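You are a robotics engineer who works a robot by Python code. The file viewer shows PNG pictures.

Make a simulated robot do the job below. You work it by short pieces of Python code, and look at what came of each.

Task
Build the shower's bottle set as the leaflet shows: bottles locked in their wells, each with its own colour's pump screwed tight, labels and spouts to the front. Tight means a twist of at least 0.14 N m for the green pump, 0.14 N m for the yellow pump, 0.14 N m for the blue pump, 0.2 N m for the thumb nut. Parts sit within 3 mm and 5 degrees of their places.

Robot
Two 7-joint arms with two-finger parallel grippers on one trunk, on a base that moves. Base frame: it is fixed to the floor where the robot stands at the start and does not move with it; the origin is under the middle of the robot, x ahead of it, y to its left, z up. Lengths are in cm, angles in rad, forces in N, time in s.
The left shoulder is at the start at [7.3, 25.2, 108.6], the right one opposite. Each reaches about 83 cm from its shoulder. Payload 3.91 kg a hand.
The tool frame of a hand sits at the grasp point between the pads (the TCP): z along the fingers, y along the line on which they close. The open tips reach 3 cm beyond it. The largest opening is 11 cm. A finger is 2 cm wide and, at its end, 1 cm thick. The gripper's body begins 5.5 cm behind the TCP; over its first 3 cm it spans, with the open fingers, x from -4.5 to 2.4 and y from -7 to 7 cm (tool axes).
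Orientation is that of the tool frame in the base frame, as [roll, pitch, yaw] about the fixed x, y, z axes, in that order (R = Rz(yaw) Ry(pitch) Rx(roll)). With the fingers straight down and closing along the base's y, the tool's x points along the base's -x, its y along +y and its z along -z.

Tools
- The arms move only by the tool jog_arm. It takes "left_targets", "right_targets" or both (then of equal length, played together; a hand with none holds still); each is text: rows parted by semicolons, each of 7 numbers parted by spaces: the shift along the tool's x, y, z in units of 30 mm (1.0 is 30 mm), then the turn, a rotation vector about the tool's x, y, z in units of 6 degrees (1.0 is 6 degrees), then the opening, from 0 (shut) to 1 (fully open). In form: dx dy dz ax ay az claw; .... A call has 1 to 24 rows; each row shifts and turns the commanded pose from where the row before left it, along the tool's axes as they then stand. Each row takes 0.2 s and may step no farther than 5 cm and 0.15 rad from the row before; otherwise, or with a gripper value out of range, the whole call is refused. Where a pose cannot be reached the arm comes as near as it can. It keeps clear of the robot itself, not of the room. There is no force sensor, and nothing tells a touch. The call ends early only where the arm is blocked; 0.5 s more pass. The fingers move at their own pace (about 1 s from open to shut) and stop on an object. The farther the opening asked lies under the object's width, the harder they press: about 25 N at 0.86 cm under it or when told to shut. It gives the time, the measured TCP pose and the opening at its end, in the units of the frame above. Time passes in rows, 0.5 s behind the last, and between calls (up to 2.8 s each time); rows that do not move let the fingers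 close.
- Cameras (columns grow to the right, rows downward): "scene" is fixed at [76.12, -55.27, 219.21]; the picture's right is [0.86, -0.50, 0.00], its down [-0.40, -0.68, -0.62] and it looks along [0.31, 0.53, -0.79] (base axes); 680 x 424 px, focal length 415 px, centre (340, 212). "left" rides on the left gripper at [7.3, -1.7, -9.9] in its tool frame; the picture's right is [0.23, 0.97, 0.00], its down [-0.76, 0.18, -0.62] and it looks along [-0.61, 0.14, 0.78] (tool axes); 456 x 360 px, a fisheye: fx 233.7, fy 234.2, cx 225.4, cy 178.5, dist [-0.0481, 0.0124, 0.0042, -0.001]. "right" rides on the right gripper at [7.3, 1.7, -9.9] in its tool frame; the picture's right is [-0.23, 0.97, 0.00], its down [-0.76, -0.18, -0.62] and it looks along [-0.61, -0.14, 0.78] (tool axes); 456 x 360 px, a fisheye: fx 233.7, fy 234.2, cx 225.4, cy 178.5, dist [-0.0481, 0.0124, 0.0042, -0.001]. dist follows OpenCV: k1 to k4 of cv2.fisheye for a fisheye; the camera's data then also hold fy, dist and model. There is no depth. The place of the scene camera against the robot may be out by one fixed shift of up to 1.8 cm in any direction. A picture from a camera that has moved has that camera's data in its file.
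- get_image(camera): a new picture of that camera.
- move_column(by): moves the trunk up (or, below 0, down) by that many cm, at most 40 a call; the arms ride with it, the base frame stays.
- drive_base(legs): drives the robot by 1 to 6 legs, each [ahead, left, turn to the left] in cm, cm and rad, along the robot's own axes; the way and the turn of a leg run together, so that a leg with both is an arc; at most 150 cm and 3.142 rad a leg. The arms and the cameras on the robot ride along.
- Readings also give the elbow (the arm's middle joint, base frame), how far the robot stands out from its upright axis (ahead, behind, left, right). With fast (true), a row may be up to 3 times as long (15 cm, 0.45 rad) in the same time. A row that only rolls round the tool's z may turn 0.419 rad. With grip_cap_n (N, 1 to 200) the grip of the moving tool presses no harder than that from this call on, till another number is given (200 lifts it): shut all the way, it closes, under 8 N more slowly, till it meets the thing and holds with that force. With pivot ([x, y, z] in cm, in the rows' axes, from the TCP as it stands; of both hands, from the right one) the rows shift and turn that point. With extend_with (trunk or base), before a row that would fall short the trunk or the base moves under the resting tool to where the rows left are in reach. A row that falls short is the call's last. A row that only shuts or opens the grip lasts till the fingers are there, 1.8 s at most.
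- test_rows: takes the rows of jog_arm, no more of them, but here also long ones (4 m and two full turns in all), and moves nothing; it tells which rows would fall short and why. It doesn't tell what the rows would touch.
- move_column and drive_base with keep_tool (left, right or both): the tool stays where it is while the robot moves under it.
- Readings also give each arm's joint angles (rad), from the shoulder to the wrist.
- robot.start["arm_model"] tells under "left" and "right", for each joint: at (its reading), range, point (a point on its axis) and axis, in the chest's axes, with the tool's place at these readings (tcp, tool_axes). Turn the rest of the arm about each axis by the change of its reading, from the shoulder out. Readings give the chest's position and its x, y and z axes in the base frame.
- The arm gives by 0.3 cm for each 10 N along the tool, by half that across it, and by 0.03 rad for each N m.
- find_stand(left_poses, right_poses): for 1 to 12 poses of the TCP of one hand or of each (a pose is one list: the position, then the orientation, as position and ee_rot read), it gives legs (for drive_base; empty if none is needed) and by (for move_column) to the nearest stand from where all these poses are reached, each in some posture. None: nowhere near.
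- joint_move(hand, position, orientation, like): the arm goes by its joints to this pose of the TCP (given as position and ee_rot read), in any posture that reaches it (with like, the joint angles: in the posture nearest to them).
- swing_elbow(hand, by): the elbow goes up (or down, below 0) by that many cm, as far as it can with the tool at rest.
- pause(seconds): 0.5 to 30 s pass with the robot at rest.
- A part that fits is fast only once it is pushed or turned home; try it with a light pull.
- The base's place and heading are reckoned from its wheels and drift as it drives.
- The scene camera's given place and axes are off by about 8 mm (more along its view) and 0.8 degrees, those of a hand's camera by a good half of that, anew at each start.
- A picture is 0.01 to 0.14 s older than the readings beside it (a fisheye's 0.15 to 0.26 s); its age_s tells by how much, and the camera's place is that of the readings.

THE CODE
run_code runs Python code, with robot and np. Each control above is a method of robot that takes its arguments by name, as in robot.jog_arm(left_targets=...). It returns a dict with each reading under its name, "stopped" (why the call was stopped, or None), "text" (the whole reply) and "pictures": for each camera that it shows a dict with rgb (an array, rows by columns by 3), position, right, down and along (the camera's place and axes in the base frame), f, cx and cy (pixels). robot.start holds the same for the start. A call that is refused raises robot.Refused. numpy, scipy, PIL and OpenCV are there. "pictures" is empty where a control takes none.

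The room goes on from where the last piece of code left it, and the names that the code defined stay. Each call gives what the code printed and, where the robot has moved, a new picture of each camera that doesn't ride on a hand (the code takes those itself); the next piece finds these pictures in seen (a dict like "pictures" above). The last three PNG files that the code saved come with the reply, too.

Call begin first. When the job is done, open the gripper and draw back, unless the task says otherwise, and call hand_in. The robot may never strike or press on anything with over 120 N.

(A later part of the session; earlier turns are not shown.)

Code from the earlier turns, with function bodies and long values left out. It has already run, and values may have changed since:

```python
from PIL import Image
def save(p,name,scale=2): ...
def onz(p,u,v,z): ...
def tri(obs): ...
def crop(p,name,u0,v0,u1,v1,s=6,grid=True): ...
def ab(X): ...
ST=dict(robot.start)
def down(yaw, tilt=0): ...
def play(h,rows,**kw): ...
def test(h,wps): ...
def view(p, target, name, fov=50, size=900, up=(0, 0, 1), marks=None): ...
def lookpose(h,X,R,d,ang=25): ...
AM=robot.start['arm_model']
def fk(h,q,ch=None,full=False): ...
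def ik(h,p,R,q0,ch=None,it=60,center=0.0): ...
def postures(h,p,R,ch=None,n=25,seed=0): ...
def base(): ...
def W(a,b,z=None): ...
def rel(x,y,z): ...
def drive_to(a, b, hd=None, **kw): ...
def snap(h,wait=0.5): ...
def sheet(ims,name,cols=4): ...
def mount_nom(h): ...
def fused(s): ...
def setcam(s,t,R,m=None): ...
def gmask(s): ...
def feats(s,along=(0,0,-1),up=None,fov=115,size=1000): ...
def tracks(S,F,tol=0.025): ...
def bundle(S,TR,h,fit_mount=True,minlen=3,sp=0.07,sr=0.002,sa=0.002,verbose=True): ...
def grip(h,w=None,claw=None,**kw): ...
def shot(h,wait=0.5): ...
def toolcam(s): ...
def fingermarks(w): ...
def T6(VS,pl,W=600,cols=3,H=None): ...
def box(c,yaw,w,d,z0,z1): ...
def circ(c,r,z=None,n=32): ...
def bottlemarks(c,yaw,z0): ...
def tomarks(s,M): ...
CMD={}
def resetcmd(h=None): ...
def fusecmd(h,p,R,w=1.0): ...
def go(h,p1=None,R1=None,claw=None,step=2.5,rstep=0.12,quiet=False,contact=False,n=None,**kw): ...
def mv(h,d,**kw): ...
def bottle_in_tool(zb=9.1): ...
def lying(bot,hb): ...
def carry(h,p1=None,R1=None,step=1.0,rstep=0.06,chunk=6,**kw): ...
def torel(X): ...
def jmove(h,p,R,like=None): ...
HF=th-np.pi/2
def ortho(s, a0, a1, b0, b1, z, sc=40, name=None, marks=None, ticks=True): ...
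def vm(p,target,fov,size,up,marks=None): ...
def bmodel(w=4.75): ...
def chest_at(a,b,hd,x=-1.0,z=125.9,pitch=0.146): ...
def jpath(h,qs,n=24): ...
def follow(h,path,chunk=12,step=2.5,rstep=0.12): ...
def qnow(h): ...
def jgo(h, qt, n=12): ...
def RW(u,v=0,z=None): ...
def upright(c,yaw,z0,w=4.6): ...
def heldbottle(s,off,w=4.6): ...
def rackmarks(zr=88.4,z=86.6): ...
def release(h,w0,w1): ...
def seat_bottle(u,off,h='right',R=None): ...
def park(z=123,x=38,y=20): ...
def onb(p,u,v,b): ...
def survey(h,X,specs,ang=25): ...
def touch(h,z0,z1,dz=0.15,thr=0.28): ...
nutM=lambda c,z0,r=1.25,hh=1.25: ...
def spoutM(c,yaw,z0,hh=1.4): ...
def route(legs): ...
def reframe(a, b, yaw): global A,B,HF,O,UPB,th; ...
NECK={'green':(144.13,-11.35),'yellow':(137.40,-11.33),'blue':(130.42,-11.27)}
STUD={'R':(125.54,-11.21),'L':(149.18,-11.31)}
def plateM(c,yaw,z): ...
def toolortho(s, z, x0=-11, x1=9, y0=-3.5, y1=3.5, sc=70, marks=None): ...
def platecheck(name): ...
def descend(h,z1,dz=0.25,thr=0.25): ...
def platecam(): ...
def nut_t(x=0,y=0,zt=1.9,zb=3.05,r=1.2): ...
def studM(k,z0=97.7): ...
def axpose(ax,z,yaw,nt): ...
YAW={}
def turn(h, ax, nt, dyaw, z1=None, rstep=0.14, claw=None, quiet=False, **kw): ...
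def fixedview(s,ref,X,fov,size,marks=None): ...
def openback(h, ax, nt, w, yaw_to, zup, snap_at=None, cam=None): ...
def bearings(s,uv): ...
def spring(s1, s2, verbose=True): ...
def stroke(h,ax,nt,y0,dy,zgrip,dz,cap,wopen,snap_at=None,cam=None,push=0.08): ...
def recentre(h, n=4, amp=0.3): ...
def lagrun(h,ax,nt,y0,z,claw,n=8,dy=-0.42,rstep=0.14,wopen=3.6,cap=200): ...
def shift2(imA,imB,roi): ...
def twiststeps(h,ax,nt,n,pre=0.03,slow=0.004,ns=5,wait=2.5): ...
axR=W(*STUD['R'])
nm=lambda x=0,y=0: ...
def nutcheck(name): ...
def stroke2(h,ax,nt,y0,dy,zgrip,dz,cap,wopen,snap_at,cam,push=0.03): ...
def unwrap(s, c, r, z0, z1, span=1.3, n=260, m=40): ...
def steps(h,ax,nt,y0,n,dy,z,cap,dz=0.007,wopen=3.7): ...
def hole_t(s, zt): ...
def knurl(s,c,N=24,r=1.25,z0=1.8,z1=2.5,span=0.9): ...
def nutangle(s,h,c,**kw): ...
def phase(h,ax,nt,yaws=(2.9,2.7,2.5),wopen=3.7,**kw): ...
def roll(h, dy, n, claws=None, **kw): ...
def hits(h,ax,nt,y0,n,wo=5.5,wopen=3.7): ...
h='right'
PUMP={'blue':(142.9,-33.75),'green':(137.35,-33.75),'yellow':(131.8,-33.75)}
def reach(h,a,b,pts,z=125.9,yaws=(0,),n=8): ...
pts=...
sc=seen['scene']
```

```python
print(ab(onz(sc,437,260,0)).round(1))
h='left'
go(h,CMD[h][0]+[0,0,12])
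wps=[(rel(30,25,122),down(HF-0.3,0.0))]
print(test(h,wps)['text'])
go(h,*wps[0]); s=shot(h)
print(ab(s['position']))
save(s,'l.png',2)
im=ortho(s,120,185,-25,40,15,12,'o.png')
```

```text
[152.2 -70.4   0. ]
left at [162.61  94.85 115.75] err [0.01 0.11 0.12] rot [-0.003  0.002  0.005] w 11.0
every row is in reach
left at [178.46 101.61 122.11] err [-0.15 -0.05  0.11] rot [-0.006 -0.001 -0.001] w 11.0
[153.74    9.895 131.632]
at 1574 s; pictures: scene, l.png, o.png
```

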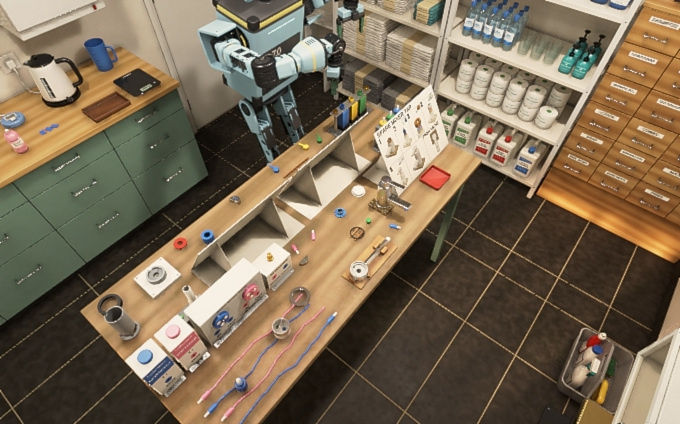

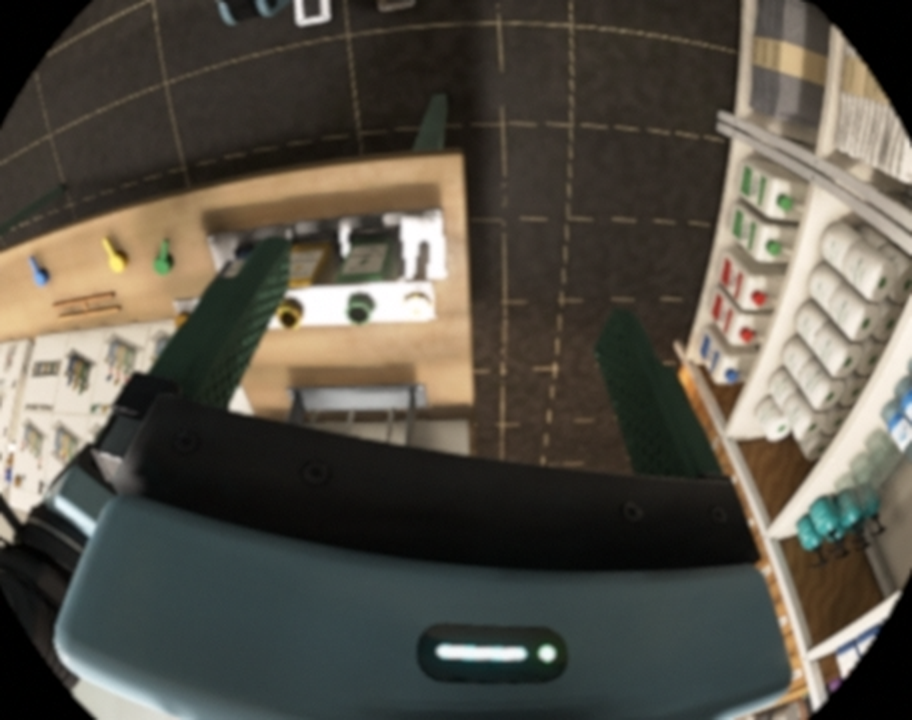

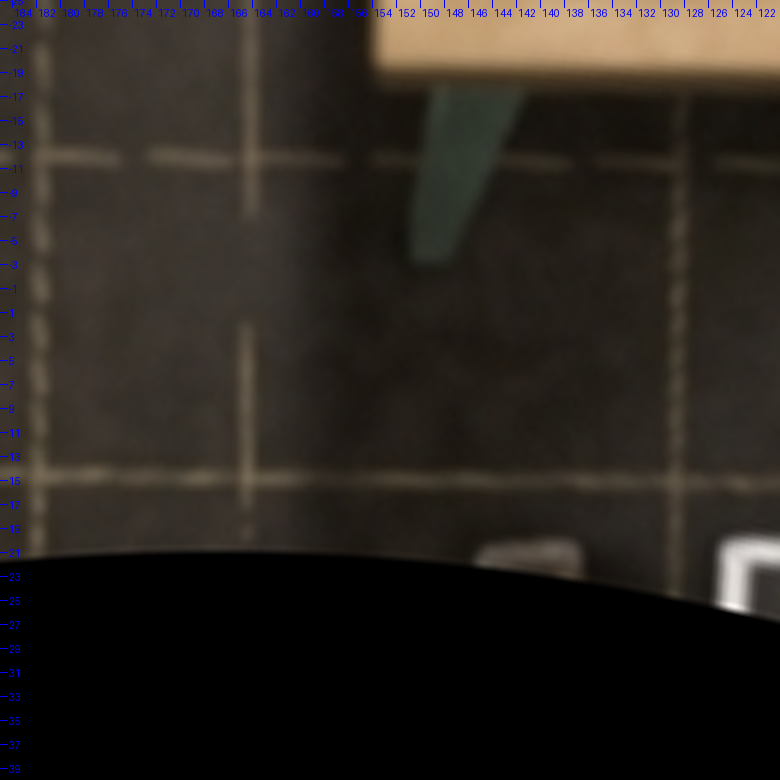

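```python
pts=[(142.9,-33.75,101),(142.9,-33.75,115),(131.8,-33.75,115),(149.2,-11.3,101),(144.1,-11.3,101),(130.4,-11.3,101),(130.4,-11.3,115),(144.1,-11.3,115),(89,-6.8,89.2),(116,-9.5,89.2)]
for a,b in [(147,25),(150,25),(150,26),(153,26)]:
    print(a,b,[None if m[0] is None else float(m[0]) for m in reach('right',a,b,pts)])
```

```text
147 25 [0.41, 0.36, 0.37, 0.57, 0.61, 0.4, 0.41, 0.56, 0.42, 0.46]
150 25 [0.5, 0.37, 0.37, 0.63, 0.55, 0.38, 0.36, 0.55, 0.51, 0.48]
150 26 [0.46, 0.35, 0.36, 0.63, 0.59, 0.42, 0.36, 0.54, 0.51, 0.51]
153 26 [0.55, 0.36, 0.35, 0.63, 0.53, 0.4, 0.32, 0.52, 0.59, 0.54]
at 1574 s; pictures: none, as the robot has not moved
```

```python
hd=base()[2]
go('right',rel(38,-15,120),down(hd+0.3,0.0),rstep=0.14)
go('left',rel(33,27,122),down(hd-0.3,0.0),rstep=0.14)
print(ST['stands out'])
route([(150,31),(150,25.5,-np.pi/2)])
print(ST['text'])
```

```text
right at [141.9   84.05 119.74] err [-0.05  0.28 -0.26] rot [-0.     0.001  0.003] w 3.78
left at [181.23  99.36 121.97] err [-0.08  0.09 -0.03] rot [0.    0.007 0.004] w 11.0
[42.4, 28.0, 59.3, 50.2]
base [150.07   31.085] hd -1.567 [42.4, 28.0, 59.4, 50.1]
base [149.745  25.839] hd -1.564 [42.3, 28.0, 59.3, 50.2]
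(11.0, 3.78)
time: 1580.8
left_position: [203.95, 98.67, 122.08]
left_ee_rot: [-3.139, 0.004, 1.527]
left_grip_width: 11.0
left_joint angles: [2.171, 1.063, -1.557, 2.154, 1.979, -1.777, 0.834]
left_elbow: [225.1, 119.7, 133.76]
right_position: [164.57, 83.45, 120.0]
right_ee_rot: [-3.141, 0.001, 2.126]
right_grip_width: 3.78
right_joint angles: [2.037, 0.681, -1.518, 1.974, 1.89, -1.702, 1.021]
right_elbow: [134.33, 85.94, 134.08]
trunk travel left (down, up): [-50.7, 0.8]
robot x, y, heading: [169.2, 123.78, -1.311]
stands out: [42.3, 28.0, 59.3, 50.2]
chest position: [169.36, 124.7, 125.63]
chest axes: [[0.2514, -0.9555, -0.1542], [0.9671, 0.2544, 0.0], [0.0392, -0.1492, 0.988]]
at 1581 s; pictures: scene
```

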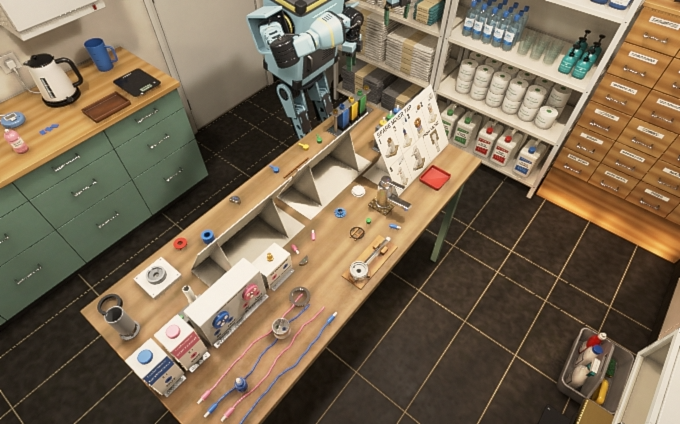

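```python
h='right'
grip(h,claw=1)
X=W(139,-11.3,99)
S1=survey(h,X,[(HF+0.0,0.0,24),(HF+1.57,0.0,25),(HF+3.0,0.0,24),(HF-1.2,0.0,25)],ang=25)
def platemarks():
    M=[circ(W(*NECK[k],99.2),1.17) for k in NECK]+[circ(W(*STUD[k],99.2),1.25) for k in STUD]
    return M
ims=[ortho(s,122,153,-16,-6.5,99.2,36,None,platemarks()) for s in S1]
if ims: sheet(ims,'o.png',1)
```

```text
right width 11.0
[[139.0, -8.5, 110.8], [135.8, -11.3, 111.7], [138.6, -14.1, 110.8], [142.0, -10.2, 111.7]]
right hand would fall short: row 4 (row 4: joint 7 at its end (1 is at the shoulder); short by 1.4 cm and 0.576 rad; another posture of the arm reaches the last pose; with extend_with the robot looks for a place from which the rows are in reach)
at 1582 s; pictures: scene
```

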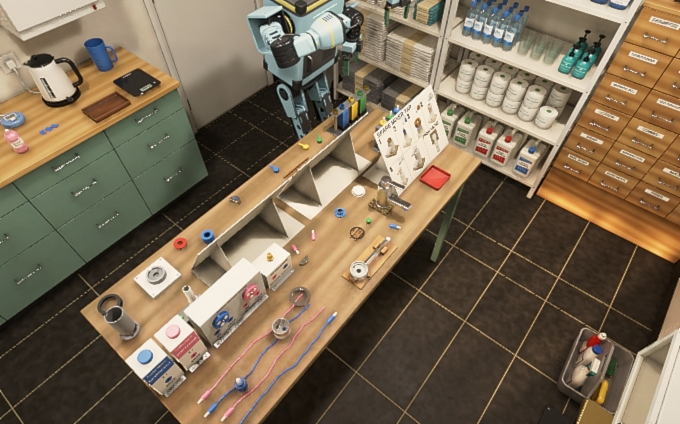

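```python
S1=survey(h,X,[(HF-1.2,0.0,25),(HF+0.0,0.0,24),(HF+1.57,0.0,25),(HF+3.0,0.0,24)],ang=25)
ims=[ortho(s,122,153,-16,-6.5,99.2,36,None,platemarks()) for s in S1]
if ims: sheet(ims,'o.png',1)
```

```text
[[142.0, -10.2, 111.7], [139.0, -8.5, 110.8], [135.8, -11.3, 111.7], [138.6, -14.1, 110.8]]
at 1595 s; pictures: scene, o.png
```

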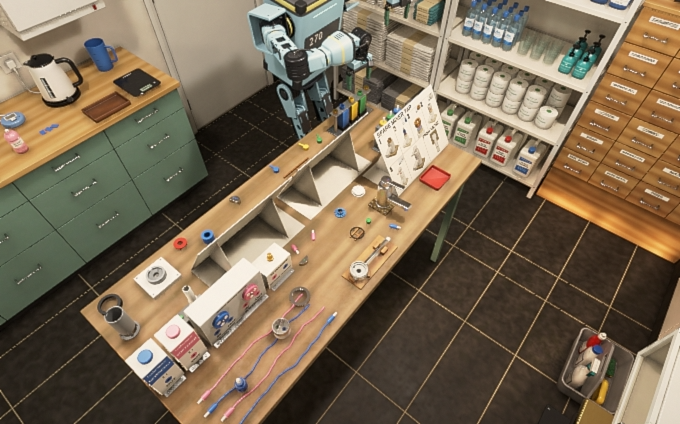

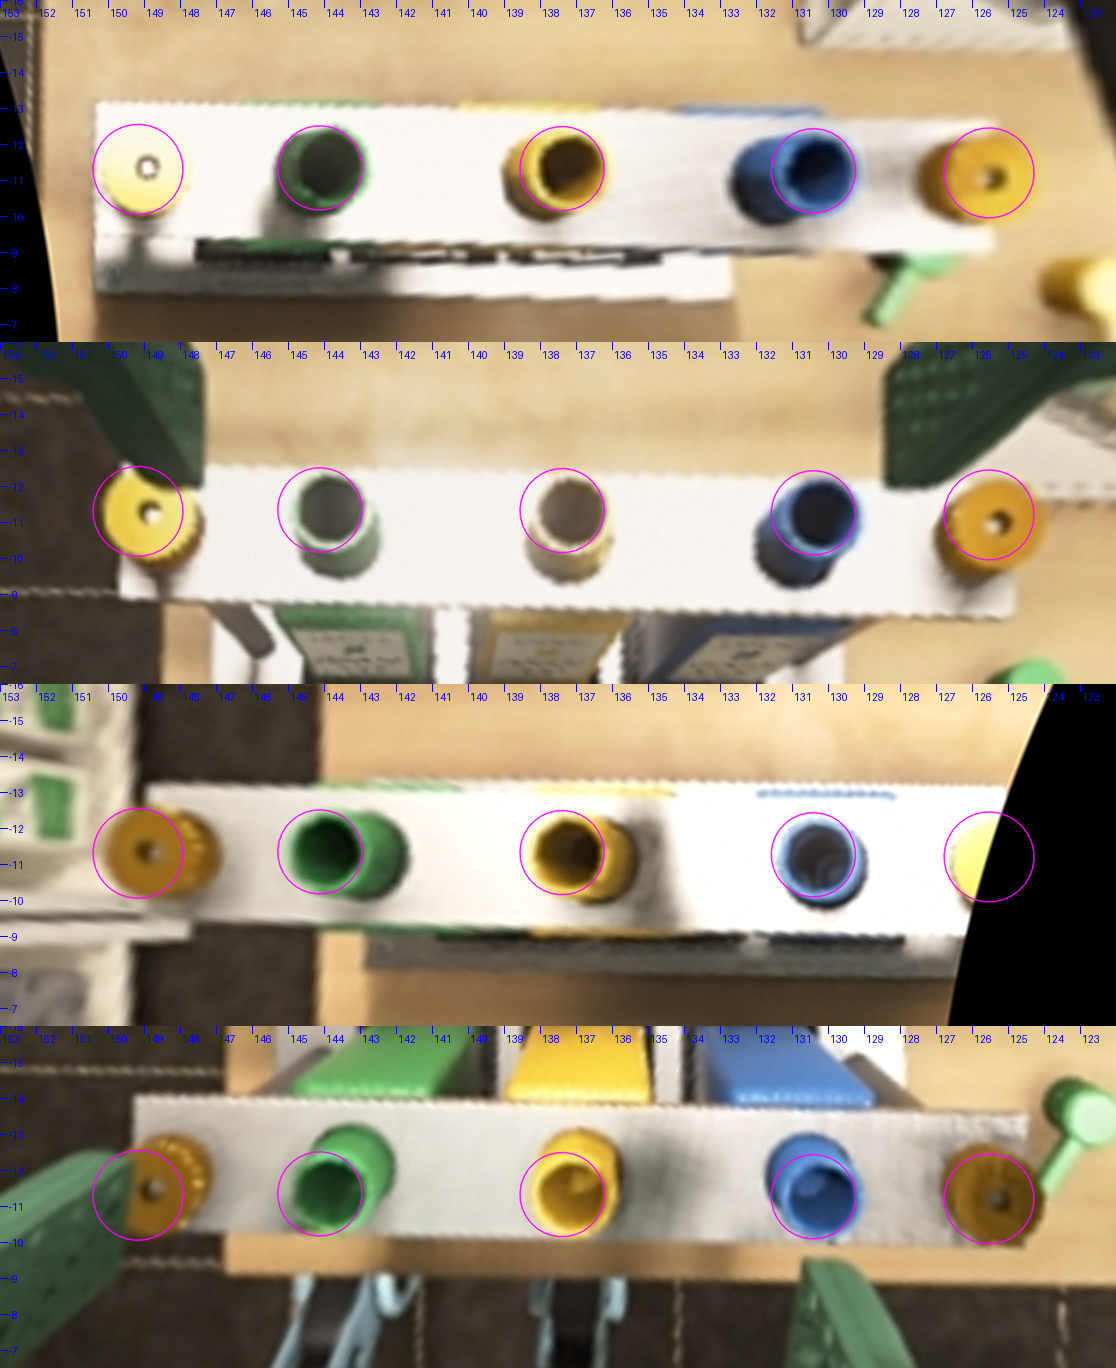

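```python
NECK={'green':(143.90,-11.40),'yellow':(137.17,-11.31),'blue':(130.17,-11.20)}
STUD={'L':(148.86,-11.37),'R':(125.35,-11.07)}
nt0=np.zeros(3); axL=W(*STUD['L'])
h='right'
YAW[h]=HF+2.9
wps=[axpose(axL,108,HF+2.9,nt0),axpose(axL,101.15,HF+2.9,nt0),axpose(axL,101.15,HF+3.8,nt0),axpose(axL,101.15,HF+1.5,nt0),axpose(axL,101.15,HF-1.2,nt0)]
print(test(h,wps)['text'])
go(h,*wps[0],claw=3.7/11); recentre(h,4)
go(h,*axpose(axL,103.5,HF+2.9,nt0),step=1.0)
s=shot(h)
c=s['Rt'].T@(np.r_[axL,99.2]-s['t']); print(c)
im=vm(toolcam(s),(0,0,3),45,700,(1,0,0),fingermarks(3.7)+[circ(c,1.25)])
Image.fromarray(im).save('v.png')
```

```text
every row is in reach
right at [177.46  87.5  107.95] err [-0.2  -0.03 -0.05] rot [-0.004  0.005 -0.003] w 3.69
offset [-0.09 -0.11  0.05] sd [0.07 0.05 0.04] rot [-0.003  0.002 -0.001]
right at [177.8   87.56 103.44] err [ 0.14  0.03 -0.06] rot [ 0.006 -0.003 -0.002] w 3.69
[0.04  0.065 4.24 ]
at 1601 s; pictures: scene, v.png
```

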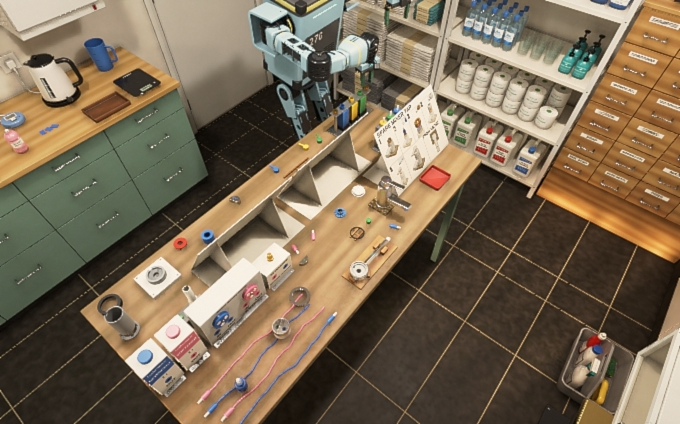

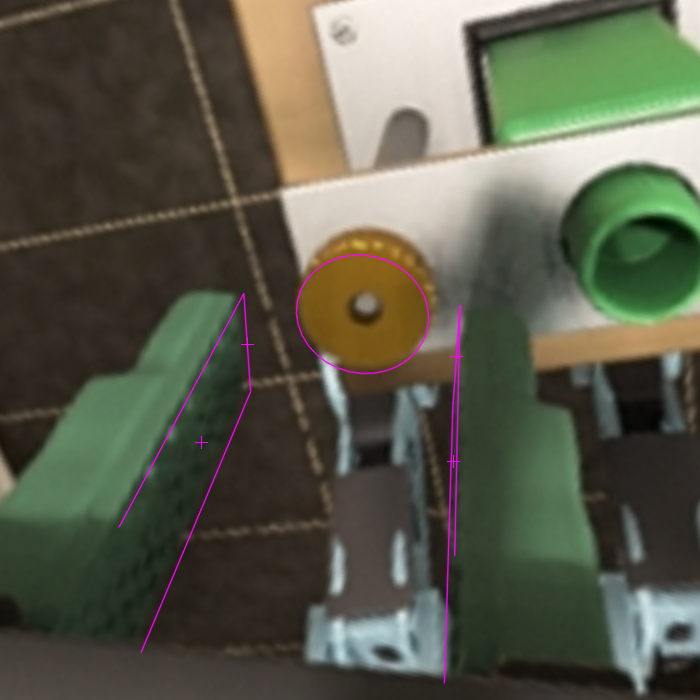

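```python
go(h,*axpose(axL,101.15,HF+2.9,nt0),step=1.0)
recentre(h,3)
PH=[phase(h,axL,nt0),phase(h,axL,nt0)]
steps(h,axL,nt0,HF+2.5,8,-0.06,101.15,200,dz=0.002)
PH.append(phase(h,axL,nt0))
```

```text
right at [177.86  87.71 101.08] err [ 0.2   0.18 -0.07] rot [ 0.006 -0.003 -0.002] w 3.69
offset [-0.02 -0.03 -0.02] sd [0.04 0.07 0.09] rot [ 0.004 -0.002 -0.001]
phase 0.187 [np.float64(0.183), np.float64(0.159), np.float64(0.222)]
phase 0.081 [np.float64(0.061), np.float64(0.123), np.float64(0.071)]
offset [ 0.04  0.11 -0.05] sd [0.02 0.01 0.01] rot [-0.006  0.001  0.005]
w [2.36, 2.36, 2.37, 2.38, 2.35, 2.34, 2.38, 2.37, 2.38] 
 lag [13, 7, 6, 1, -2, 2, 4, 7] 
 z [101.17, 101.18, 101.17, 101.15, 101.15, 101.15, 101.14, 101.14]
phase 0.191 [np.float64(0.198), np.float64(0.187), np.float64(0.185)]
at 1624 s; pictures: scene
```

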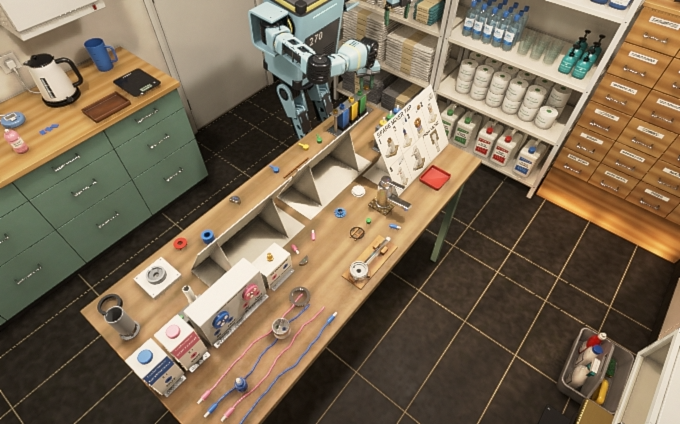

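```python
ims=[];
for y in [3.6,3.3,3.0,2.7,2.4,2.0,1.6,1.2,0.8,0.4,0.0,-0.4]:
    turn(h,axL,nt0,HF+y-YAW[h],quiet=True); s=shot(h); c=(s['Rt'].T@(np.r_[axL,s['t'][2]-2.2]-s['t']))
    a_,amp=nutangle(s,h,c); print(y,round(a_,3),round(amp,3),c.round(2))
    ims.append(vm(toolcam(s),(0,0,2.2),18,300,(1,0,0),[circ((c[0],c[1],1.8),1.25)]))
sheet(ims,'v.png',4)
```

```text
3.6 0.249 0.025 [-0.   -0.12  2.2 ]
3.3 0.178 0.019 [-0.07 -0.05  2.2 ]
3.0 0.201 0.035 [-0.05 -0.04  2.2 ]
2.7 0.139 0.036 [-0.08  0.05  2.2 ]
2.4 0.138 0.04 [-0.1   0.06  2.2 ]
2.0 0.163 0.037 [0.01 0.06 2.2 ]
1.6 0.216 0.009 [0.06 0.03 2.2 ]
1.2 0.195 0.021 [0.1  0.01 2.2 ]
0.8 0.169 0.019 [0.02 0.07 2.2 ]
0.4 0.089 0.005 [0.08 0.03 2.2 ]
0.0 0.076 0.009 [-0.02  0.05  2.2 ]
-0.4 0.193 0.007 [ 0.02 -0.02  2.2 ]
at 1642 s; pictures: scene, v.png
```

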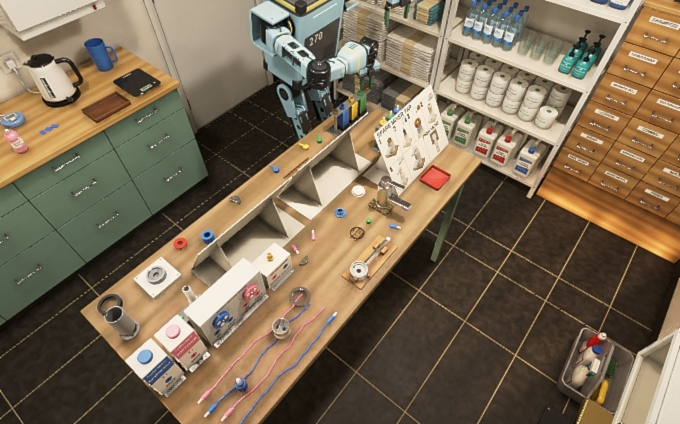

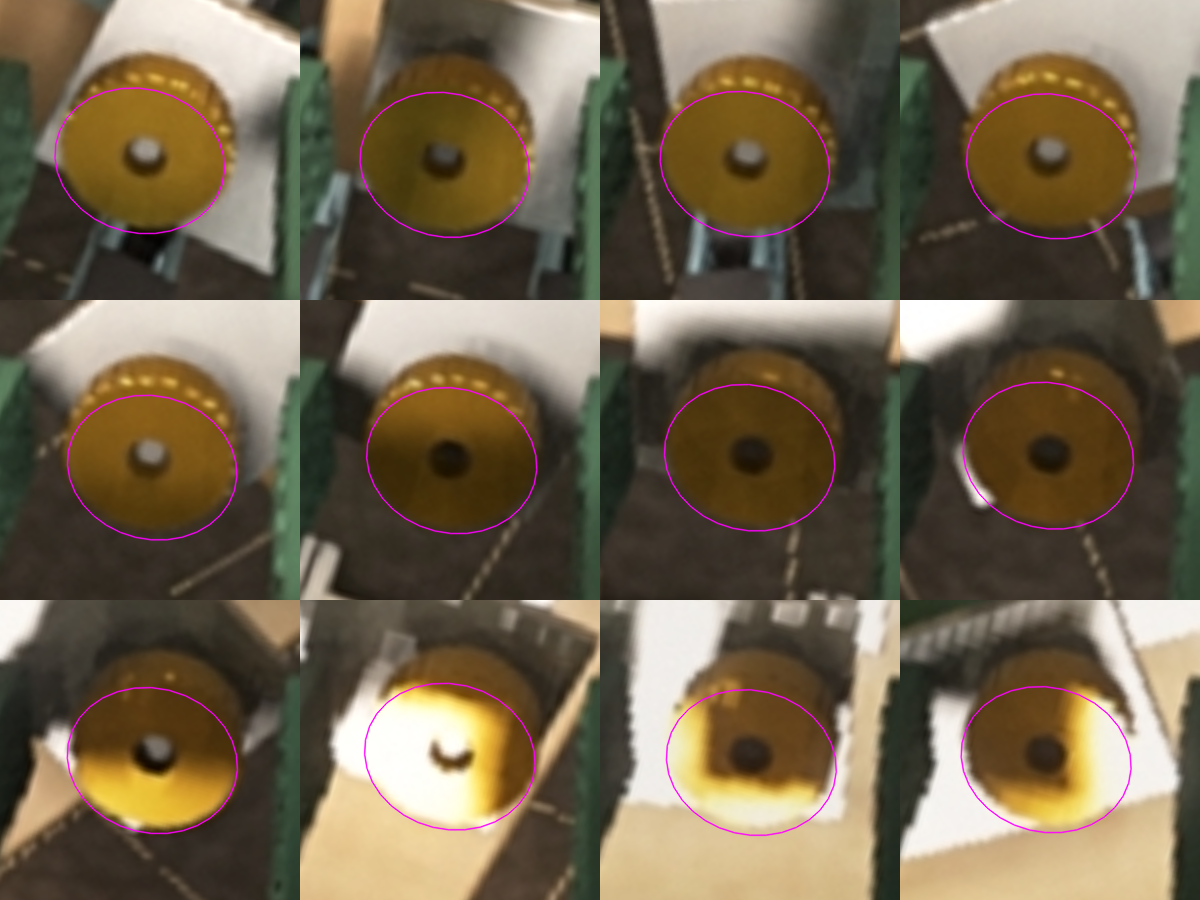

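```python
def phase2(h,ax,yaws=(3.0,2.7,2.4),wopen=3.7):
    play(h,[[0,0,0,0,0,0,wopen/11]]); z=0; v=[]
    for y in yaws:
        turn(h,ax,nt0,HF+y-YAW[h],quiet=True); s=shot(h); c=hole_t(s,1.75)
        a_,amp=nutangle(s,h,c); z+=amp*np.exp(1j*24*a_); v.append((round(float(a_),3),np.round(c[:2],2).tolist()))
    ph=(np.angle(z)/24)%(2*np.pi/24); print('phase %.3f'%ph,v); return ph
PH=[phase2(h,axL),phase2(h,axL)]
```

```text
phase 0.211 [(0.218, [0.18, 0.06]), (0.193, [0.24, 0.08]), (0.219, [0.29, 0.09])]
phase 0.226 [(0.249, [0.29, 0.02]), (0.209, [0.3, 0.03]), (0.218, [0.24, 0.07])]
at 1657 s; pictures: scene
```

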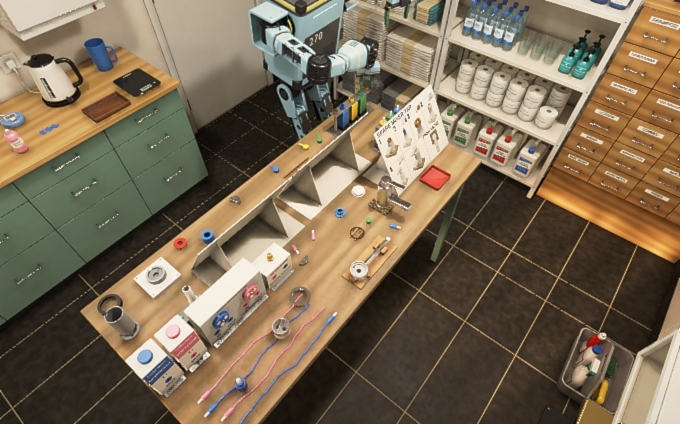

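```python
def longslip(h,ax,y0,dy,z,wopen=3.7):
    play(h,[[0,0,0,0,0,0,wopen/11]]); turn(h,ax,nt0,y0-YAW[h],z1=z,quiet=True)
    play(h,[[0,0,0,0,0,0,0]],grip_cap_n=200); turn(h,ax,nt0,dy)
    play(h,[[0,0,0,0,0,0,wopen/11]])
recentre(h,3)
longslip(h,axL,HF+3.0,-1.5,101.15); PH.append(phase2(h,axL))
recentre(h,3)
hits(h,axL,nt0,HF+2.1,1); PH.append(phase2(h,axL))
hits(h,axL,nt0,HF+2.0,2); PH.append(phase2(h,axL))
print(np.round(PH,3))
```

```text
offset [-0.06 -0.13  0.12] sd [0.06 0.02 0.04] rot [ 0.003  0.    -0.001]
right yaw 1.50 z cmd 101.15 meas 101.13 err [0.02 0.03] rot [-0.006 -0.     0.005] w 2.36 j7 0.065
phase 0.254 [(0.252, [0.29, 0.05]), (0.251, [0.29, 0.1]), (0.033, [0.34, 0.07])]
offset [ 0.04  0.06 -0.08] sd [0.03 0.02 0.06] rot [-0.004 -0.004 -0.001]
phase 0.007 [(0.017, [0.29, 0.1]), (0.26, [0.3, 0.01]), (0.243, [0.33, 0.08])]
phase 0.018 [(0.031, [0.23, 0.06]), (0.26, [0.25, 0.06]), (0.006, [0.31, 0.07])]
[0.211 0.226 0.254 0.007 0.018]
at 1699 s; pictures: scene
```

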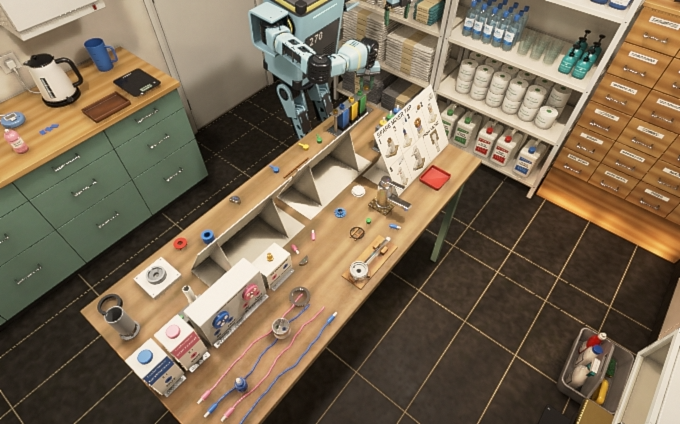

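```python
recentre(h,3)
o1=lagrun(h,axL,nt0,HF+3.4,101.15,0,n=8,wopen=3.7)
o0=lagrun(h,axL,nt0,HF+3.4,101.15,3.7/11,n=8,wopen=3.7)
PH.append(phase2(h,axL))
recentre(h,3)
hits(h,axL,nt0,HF+2.1,3); PH.append(phase2(h,axL))
longslip(h,axL,HF+3.3,-3.0,101.15); PH.append(phase2(h,axL))
print(np.round(PH,3))
```

```text
offset [ 0.04  0.04 -0.05] sd [0.03 0.   0.01] rot [0.006 0.    0.001]
claw 0 lag at end, by joints, after 1 s (mrad): [1.7 2.3 0.8] +- [0.8 1.  0.8] w 2.37
claw 0.33636363636363636 lag at end, by joints, after 1 s (mrad): [-1.8 -1.6 -0.6] +- [1.4 1.  0.5] w 3.76
phase 0.105 [(0.117, [0.23, 0.04]), (0.097, [0.27, 0.05]), (0.099, [0.34, 0.07])]
offset [ 0.   -0.05  0.03] sd [0.05 0.02 0.05] rot [0.    0.001 0.005]
phase 0.124 [(0.123, [0.3, 0.07]), (0.126, [0.34, 0.06]), (0.253, [0.38, 0.06])]
right yaw 0.30 z cmd 101.15 meas 101.22 err [0.02 0.11] rot [-0.006 -0.003 -0.002] w 2.4 j7 1.271
phase 0.177 [(0.189, [0.24, 0.03]), (0.162, [0.23, 0.03]), (0.239, [0.28, 0.06])]
[0.211 0.226 0.254 0.007 0.018 0.105 0.124 0.177]
at 1786 s; pictures: scene
```

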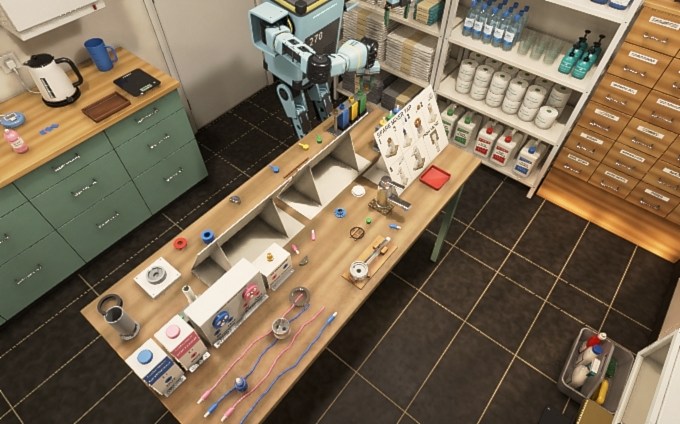

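```python
G=[];F=[]
for k in range(2):
    G.append(lagrun(h,axL,nt0,HF+3.4,101.15,0,n=10,wopen=3.7))
    F.append(lagrun(h,axL,nt0,HF+3.4,101.15,3.7/11,n=10,wopen=3.7))
print(np.concatenate(G+[o1]).mean(0)-np.concatenate(F+[o0]).mean(0))
PH.append(phase2(h,axL))
```

```text
claw 0 lag at end, by joints, after 1 s (mrad): [ 0.7  1.6 -0.7] +- [0.5 0.4 0.6] w 2.35
claw 0.33636363636363636 lag at end, by joints, after 1 s (mrad): [-6.  -5.5 -3.3] +- [0.9 0.9 0.6] w 3.68
claw 0 lag at end, by joints, after 1 s (mrad): [ 0.7  0.9 -0.4] +- [0.6 1.  0.6] w 2.34
claw 0.33636363636363636 lag at end, by joints, after 1 s (mrad): [-7.4 -6.3 -3.1] +- [0.7 0.9 0.7] w 3.73
[6.287 6.232 2.319]
phase 0.136 [(0.145, [0.24, 0.06]), (0.13, [0.25, 0.02]), (0.107, [0.3, 0.06])]
at 1900 s; pictures: scene
```

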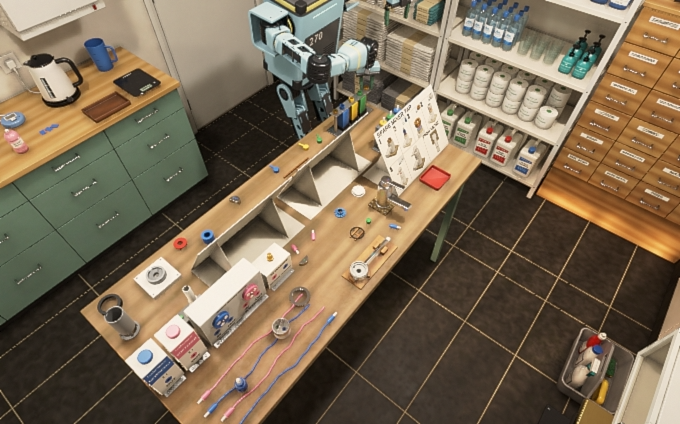

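```python
go(h,CMD[h][0]+[0,0,9],step=1.5)
turn(h,axL,nt0,HF-YAW[h],z1=113)
grip(h,6.5)
X=W(137.35,-33.75,100)
specs=[(HF+0.7,0.35,25),(HF,0.0,22),(HF-0.7,0.35,25)]
for y,t,d in specs: print(ab(lookpose(h,X,down(y,t),d,30)).round(1))
S2=survey(h,X,specs,ang=30)
def pumpM(a,b,z0=98.7):
    c=W(a,b); return [circ(c,1.55,z0),circ(c,1.55,z0+1.55),circ(c,0.35,z0+4.2)]
M=sum([pumpM(*PUMP[k]) for k in PUMP],[])
if S2: sheet([vm(s,X,48,(1100,450),(0,0,1),M) for s in S2],'v.png',1)
```

```text
right at [177.68  87.71 110.29] err [0.02 0.18 0.14] rot [-0.003  0.    -0.002] w 3.73
right yaw 0.00 z cmd 113.00 meas 112.81 err [ 0.08 -0.21] rot [ 0.001  0.006 -0.007] w 3.73 j7 1.545
right width 6.54
[131.7 -26.9 109.2]
[137.2 -30.1 109.1]
[143.1 -27.  109.2]
[[131.7, -26.9, 109.2], [137.2, -30.1, 109.1], [143.1, -27.0, 109.2]]
at 1914 s; pictures: scene, v.png
```

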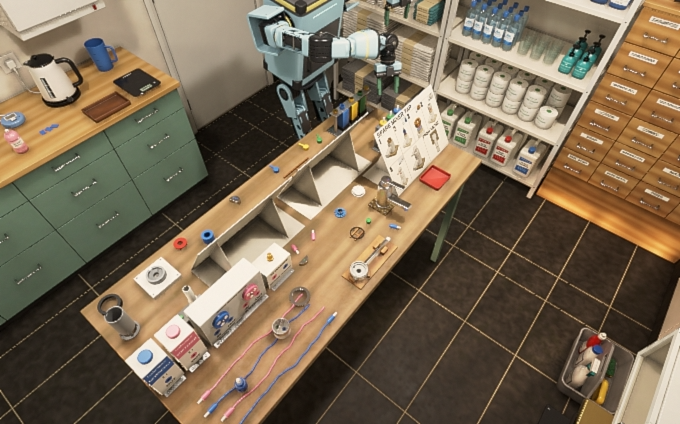

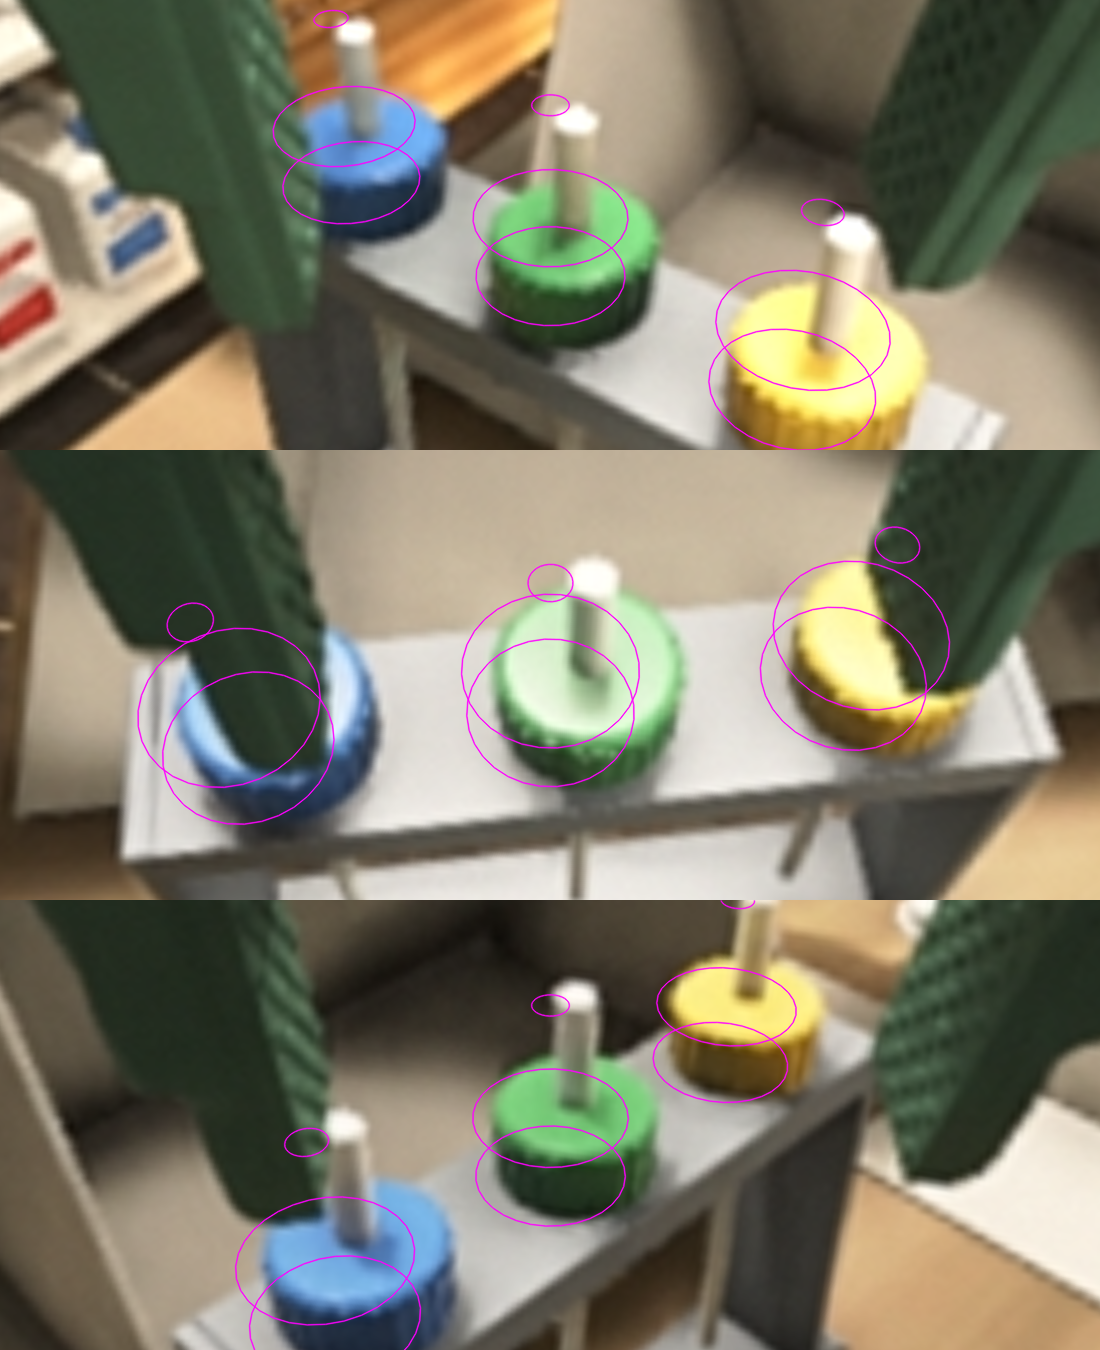

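```python
VS=[view(s,X,None,48,(1100,450)) for s in S2]
def T(pl): 
    P,r=tri([(VS[int(v//450)],u,v%450) for u,v in pl]); print(ab(P).round(2),r); return ab(P)
T([(576,120),(594,578),(575,996)]);T([(570,230),(589,668),(573,1101)])
T([(355,32),(344,1125)]);T([(361,132),(355,1238)])
T([(829,345),(749,992)])
print(ab(onz(VS[0],850,232,102.9)))
```

```text
[136.7  -33.73 102.83] [array([ 2.3, -0.4]), array([-2.6,  3.3]), array([ 0.1, -1.5])]
[136.73 -33.64 100.28] [array([ 2.5, -1.9]), array([-2.8,  0.2]), array([2.6, 1.7])]
[142.18 -33.7  102.85] [array([ 0.1, -0.3]), array([0.2, 0.3])]
[142.3  -33.66 100.35] [array([ 0.2, -0.4]), array([0.2, 0.4])]
[131.18 -33.57 100.34] [array([ 1., -2.]), array([0.8, 1.6])]
[131.199 -33.525 102.9  ]
at 1914 s; pictures: none, as the robot has not moved
```

```python
PUMP={'blue':(142.25,-33.69),'green':(136.72,-33.66),'yellow':(131.19,-33.56)}
def pump_t(x,y,zb):
    # collar's bottom at tool z = zb
    return [circ((x,y,zb),1.55),circ((x,y,zb-1.55),1.55),circ((x,y,zb-4.15),0.35),np.array([[x,y,zb],[x,y,zb+10.7]])]
def overpump(k,z=104.6):
    axp=W(*PUMP[k]); YAW[h]=HF
    wps=[axpose(axp,110,HF,nt0),axpose(axp,101.8,HF,nt0),axpose(axp,116,HF,nt0)]
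    t=test(h,wps)['text']; print(t)
    if 'every row' not in t: return
    go(h,*wps[0],claw=4.5/11); recentre(h,4)
    go(h,*axpose(axp,z,HF,nt0),step=1.0); s=shot(h)
    c=s['Rt'].T@(np.r_[axp,98.7]-s['t']); print(c.round(2))
    Image.fromarray(vm(toolcam(s),(0,0,3),45,700,(1,0,0),fingermarks(4.5)+pump_t(*c))).save('v.png')
overpump('green')
```

```text
every row is in reach
right at [171.49  63.09 110.08] err [0.   0.18 0.08] rot [ 0.002 -0.     0.004] w 4.51
offset [-0.09 -0.02 -0.04] sd [0.02 0.05 0.05] rot [ 0.002 -0.001  0.003]
right at [171.59  62.95 104.55] err [ 0.1   0.04 -0.05] rot [ 0.004 -0.002 -0.007] w 4.51
[-0.02 -0.03  5.83]
at 1921 s; pictures: scene, v.png
```

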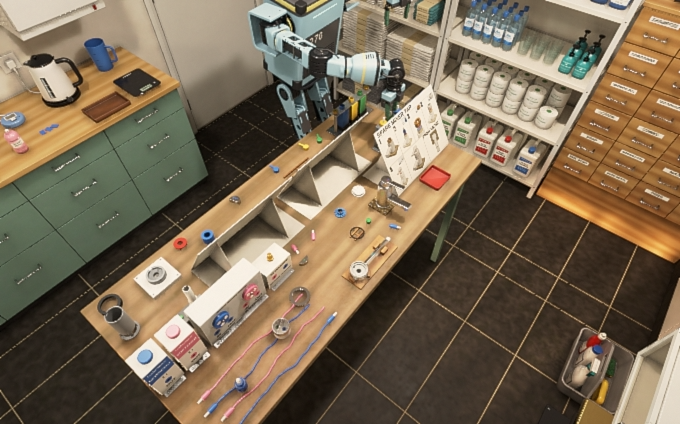

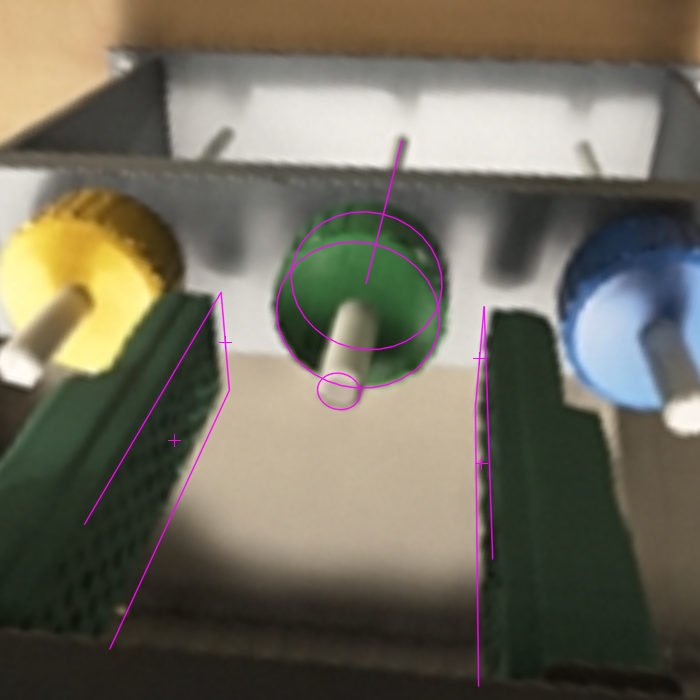

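```python
def takepump(k,zg=101.8):
    axp=W(*PUMP[k])
    go(h,*axpose(axp,zg,HF,nt0),step=0.8); s0=shot(h)
    play(h,[[0,0,0,0,0,0,3.8/11],[0,0,0,0,0,0,3.4/11]]); grip(h,claw=0,grip_cap_n=200); s1=shot(h)
    ok=carry(h,np.r_[axp,zg+2.0],step=0.5); s2=shot(h)
    ims=[vm(toolcam(s),(0,0,4),40,500,(1,0,0),pump_t(0,0,zg-98.7)) for s in (s0,s1,s2)]
    sheet(ims,'v.png',3); return ok
takepump('green')
```

```text
right at [171.48  62.81 101.9 ] err [-0.01 -0.1   0.1 ] rot [ 0.002 -0.001 -0.005] w 4.51
right width 3.19
right at [171.69  62.83 103.76] err [ 0.2  -0.08 -0.04] rot [-0.007  0.004 -0.003] w 3.19
at 1926 s; pictures: scene, v.png
```

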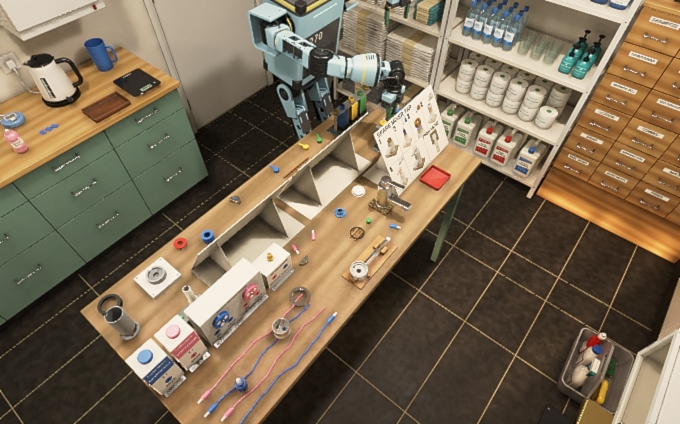

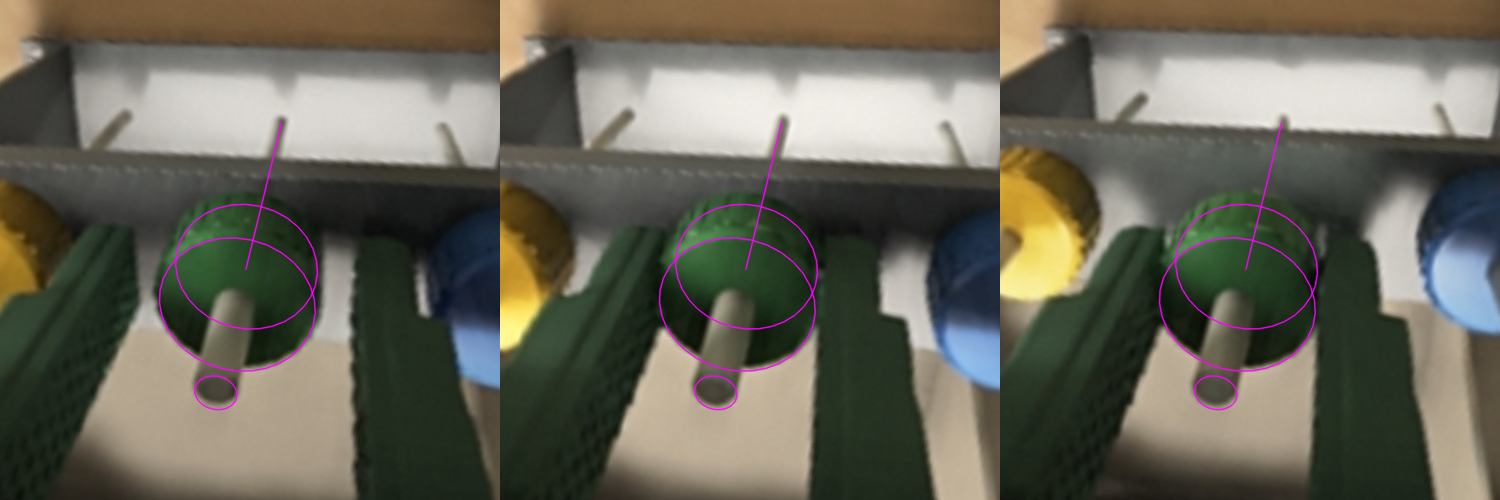

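```python
axp=W(*PUMP['green'])
ok=carry(h,np.r_[axp,109],step=0.7); sA=shot(h)
if ok: ok=carry(h,np.r_[axp,115],step=0.7)
sB=shot(h)
M=sum([pumpM(*PUMP[k]) for k in ('blue','yellow')],[])
sheet([vm(s,W(136.7,-33.7,101),55,700,(0,0,1),M+tomarks(s,pump_t(0.1,0,3.1))) for s in (sA,sB)],'v.png',2)
```

```text
right at [171.47  62.96 109.13] err [-0.02  0.05  0.13] rot [-0.006  0.003 -0.005] w 3.19
right at [171.47  63.04 115.06] err [-0.02  0.13  0.06] rot [ 0.001 -0.001  0.001] w 3.19
at 1932 s; pictures: scene, v.png
```

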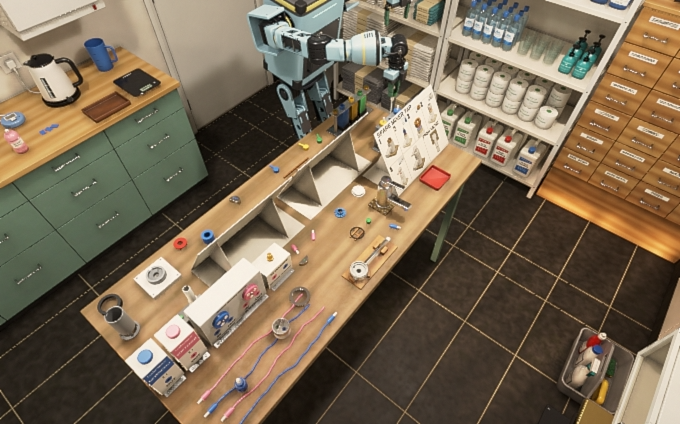

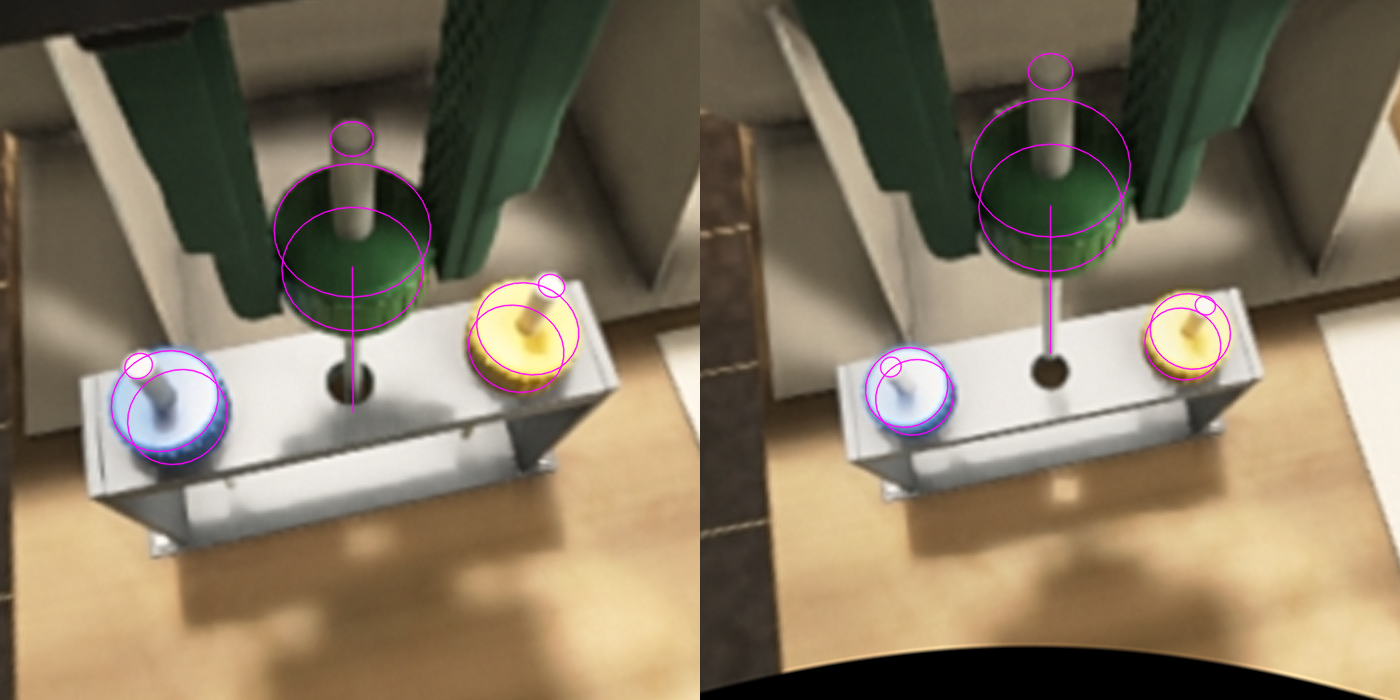

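```python
axG=W(*NECK['green']); ntp=np.array([0.1,0,0])
wps=[axpose(axG,115,HF,ntp),axpose(axG,115,HF+1.8,ntp),axpose(axG,115,HF+3.6,ntp),axpose(axG,101,HF+3.6,ntp),axpose(axG,101,HF+1.2,ntp),axpose(axG,101,HF-1.3,ntp)]
print(test(h,wps)['text'])
def sidecam(k,y=-1.2,dist=16,z=104,tilt=30):
    a,b=NECK[k]; return W(a+dist*np.sin(-y),b+dist*np.cos(y),z),down(HF+y,np.radians(tilt))
pl,Rl=sidecam('green'); print(ab(pl))
print(test('left',[(pl+[0,0,10],Rl),(pl,Rl)])['text'])
```

```text
every row is in reach
[158.813  -5.602 104.   ]
every row is in reach
at 1932 s; pictures: scene
```

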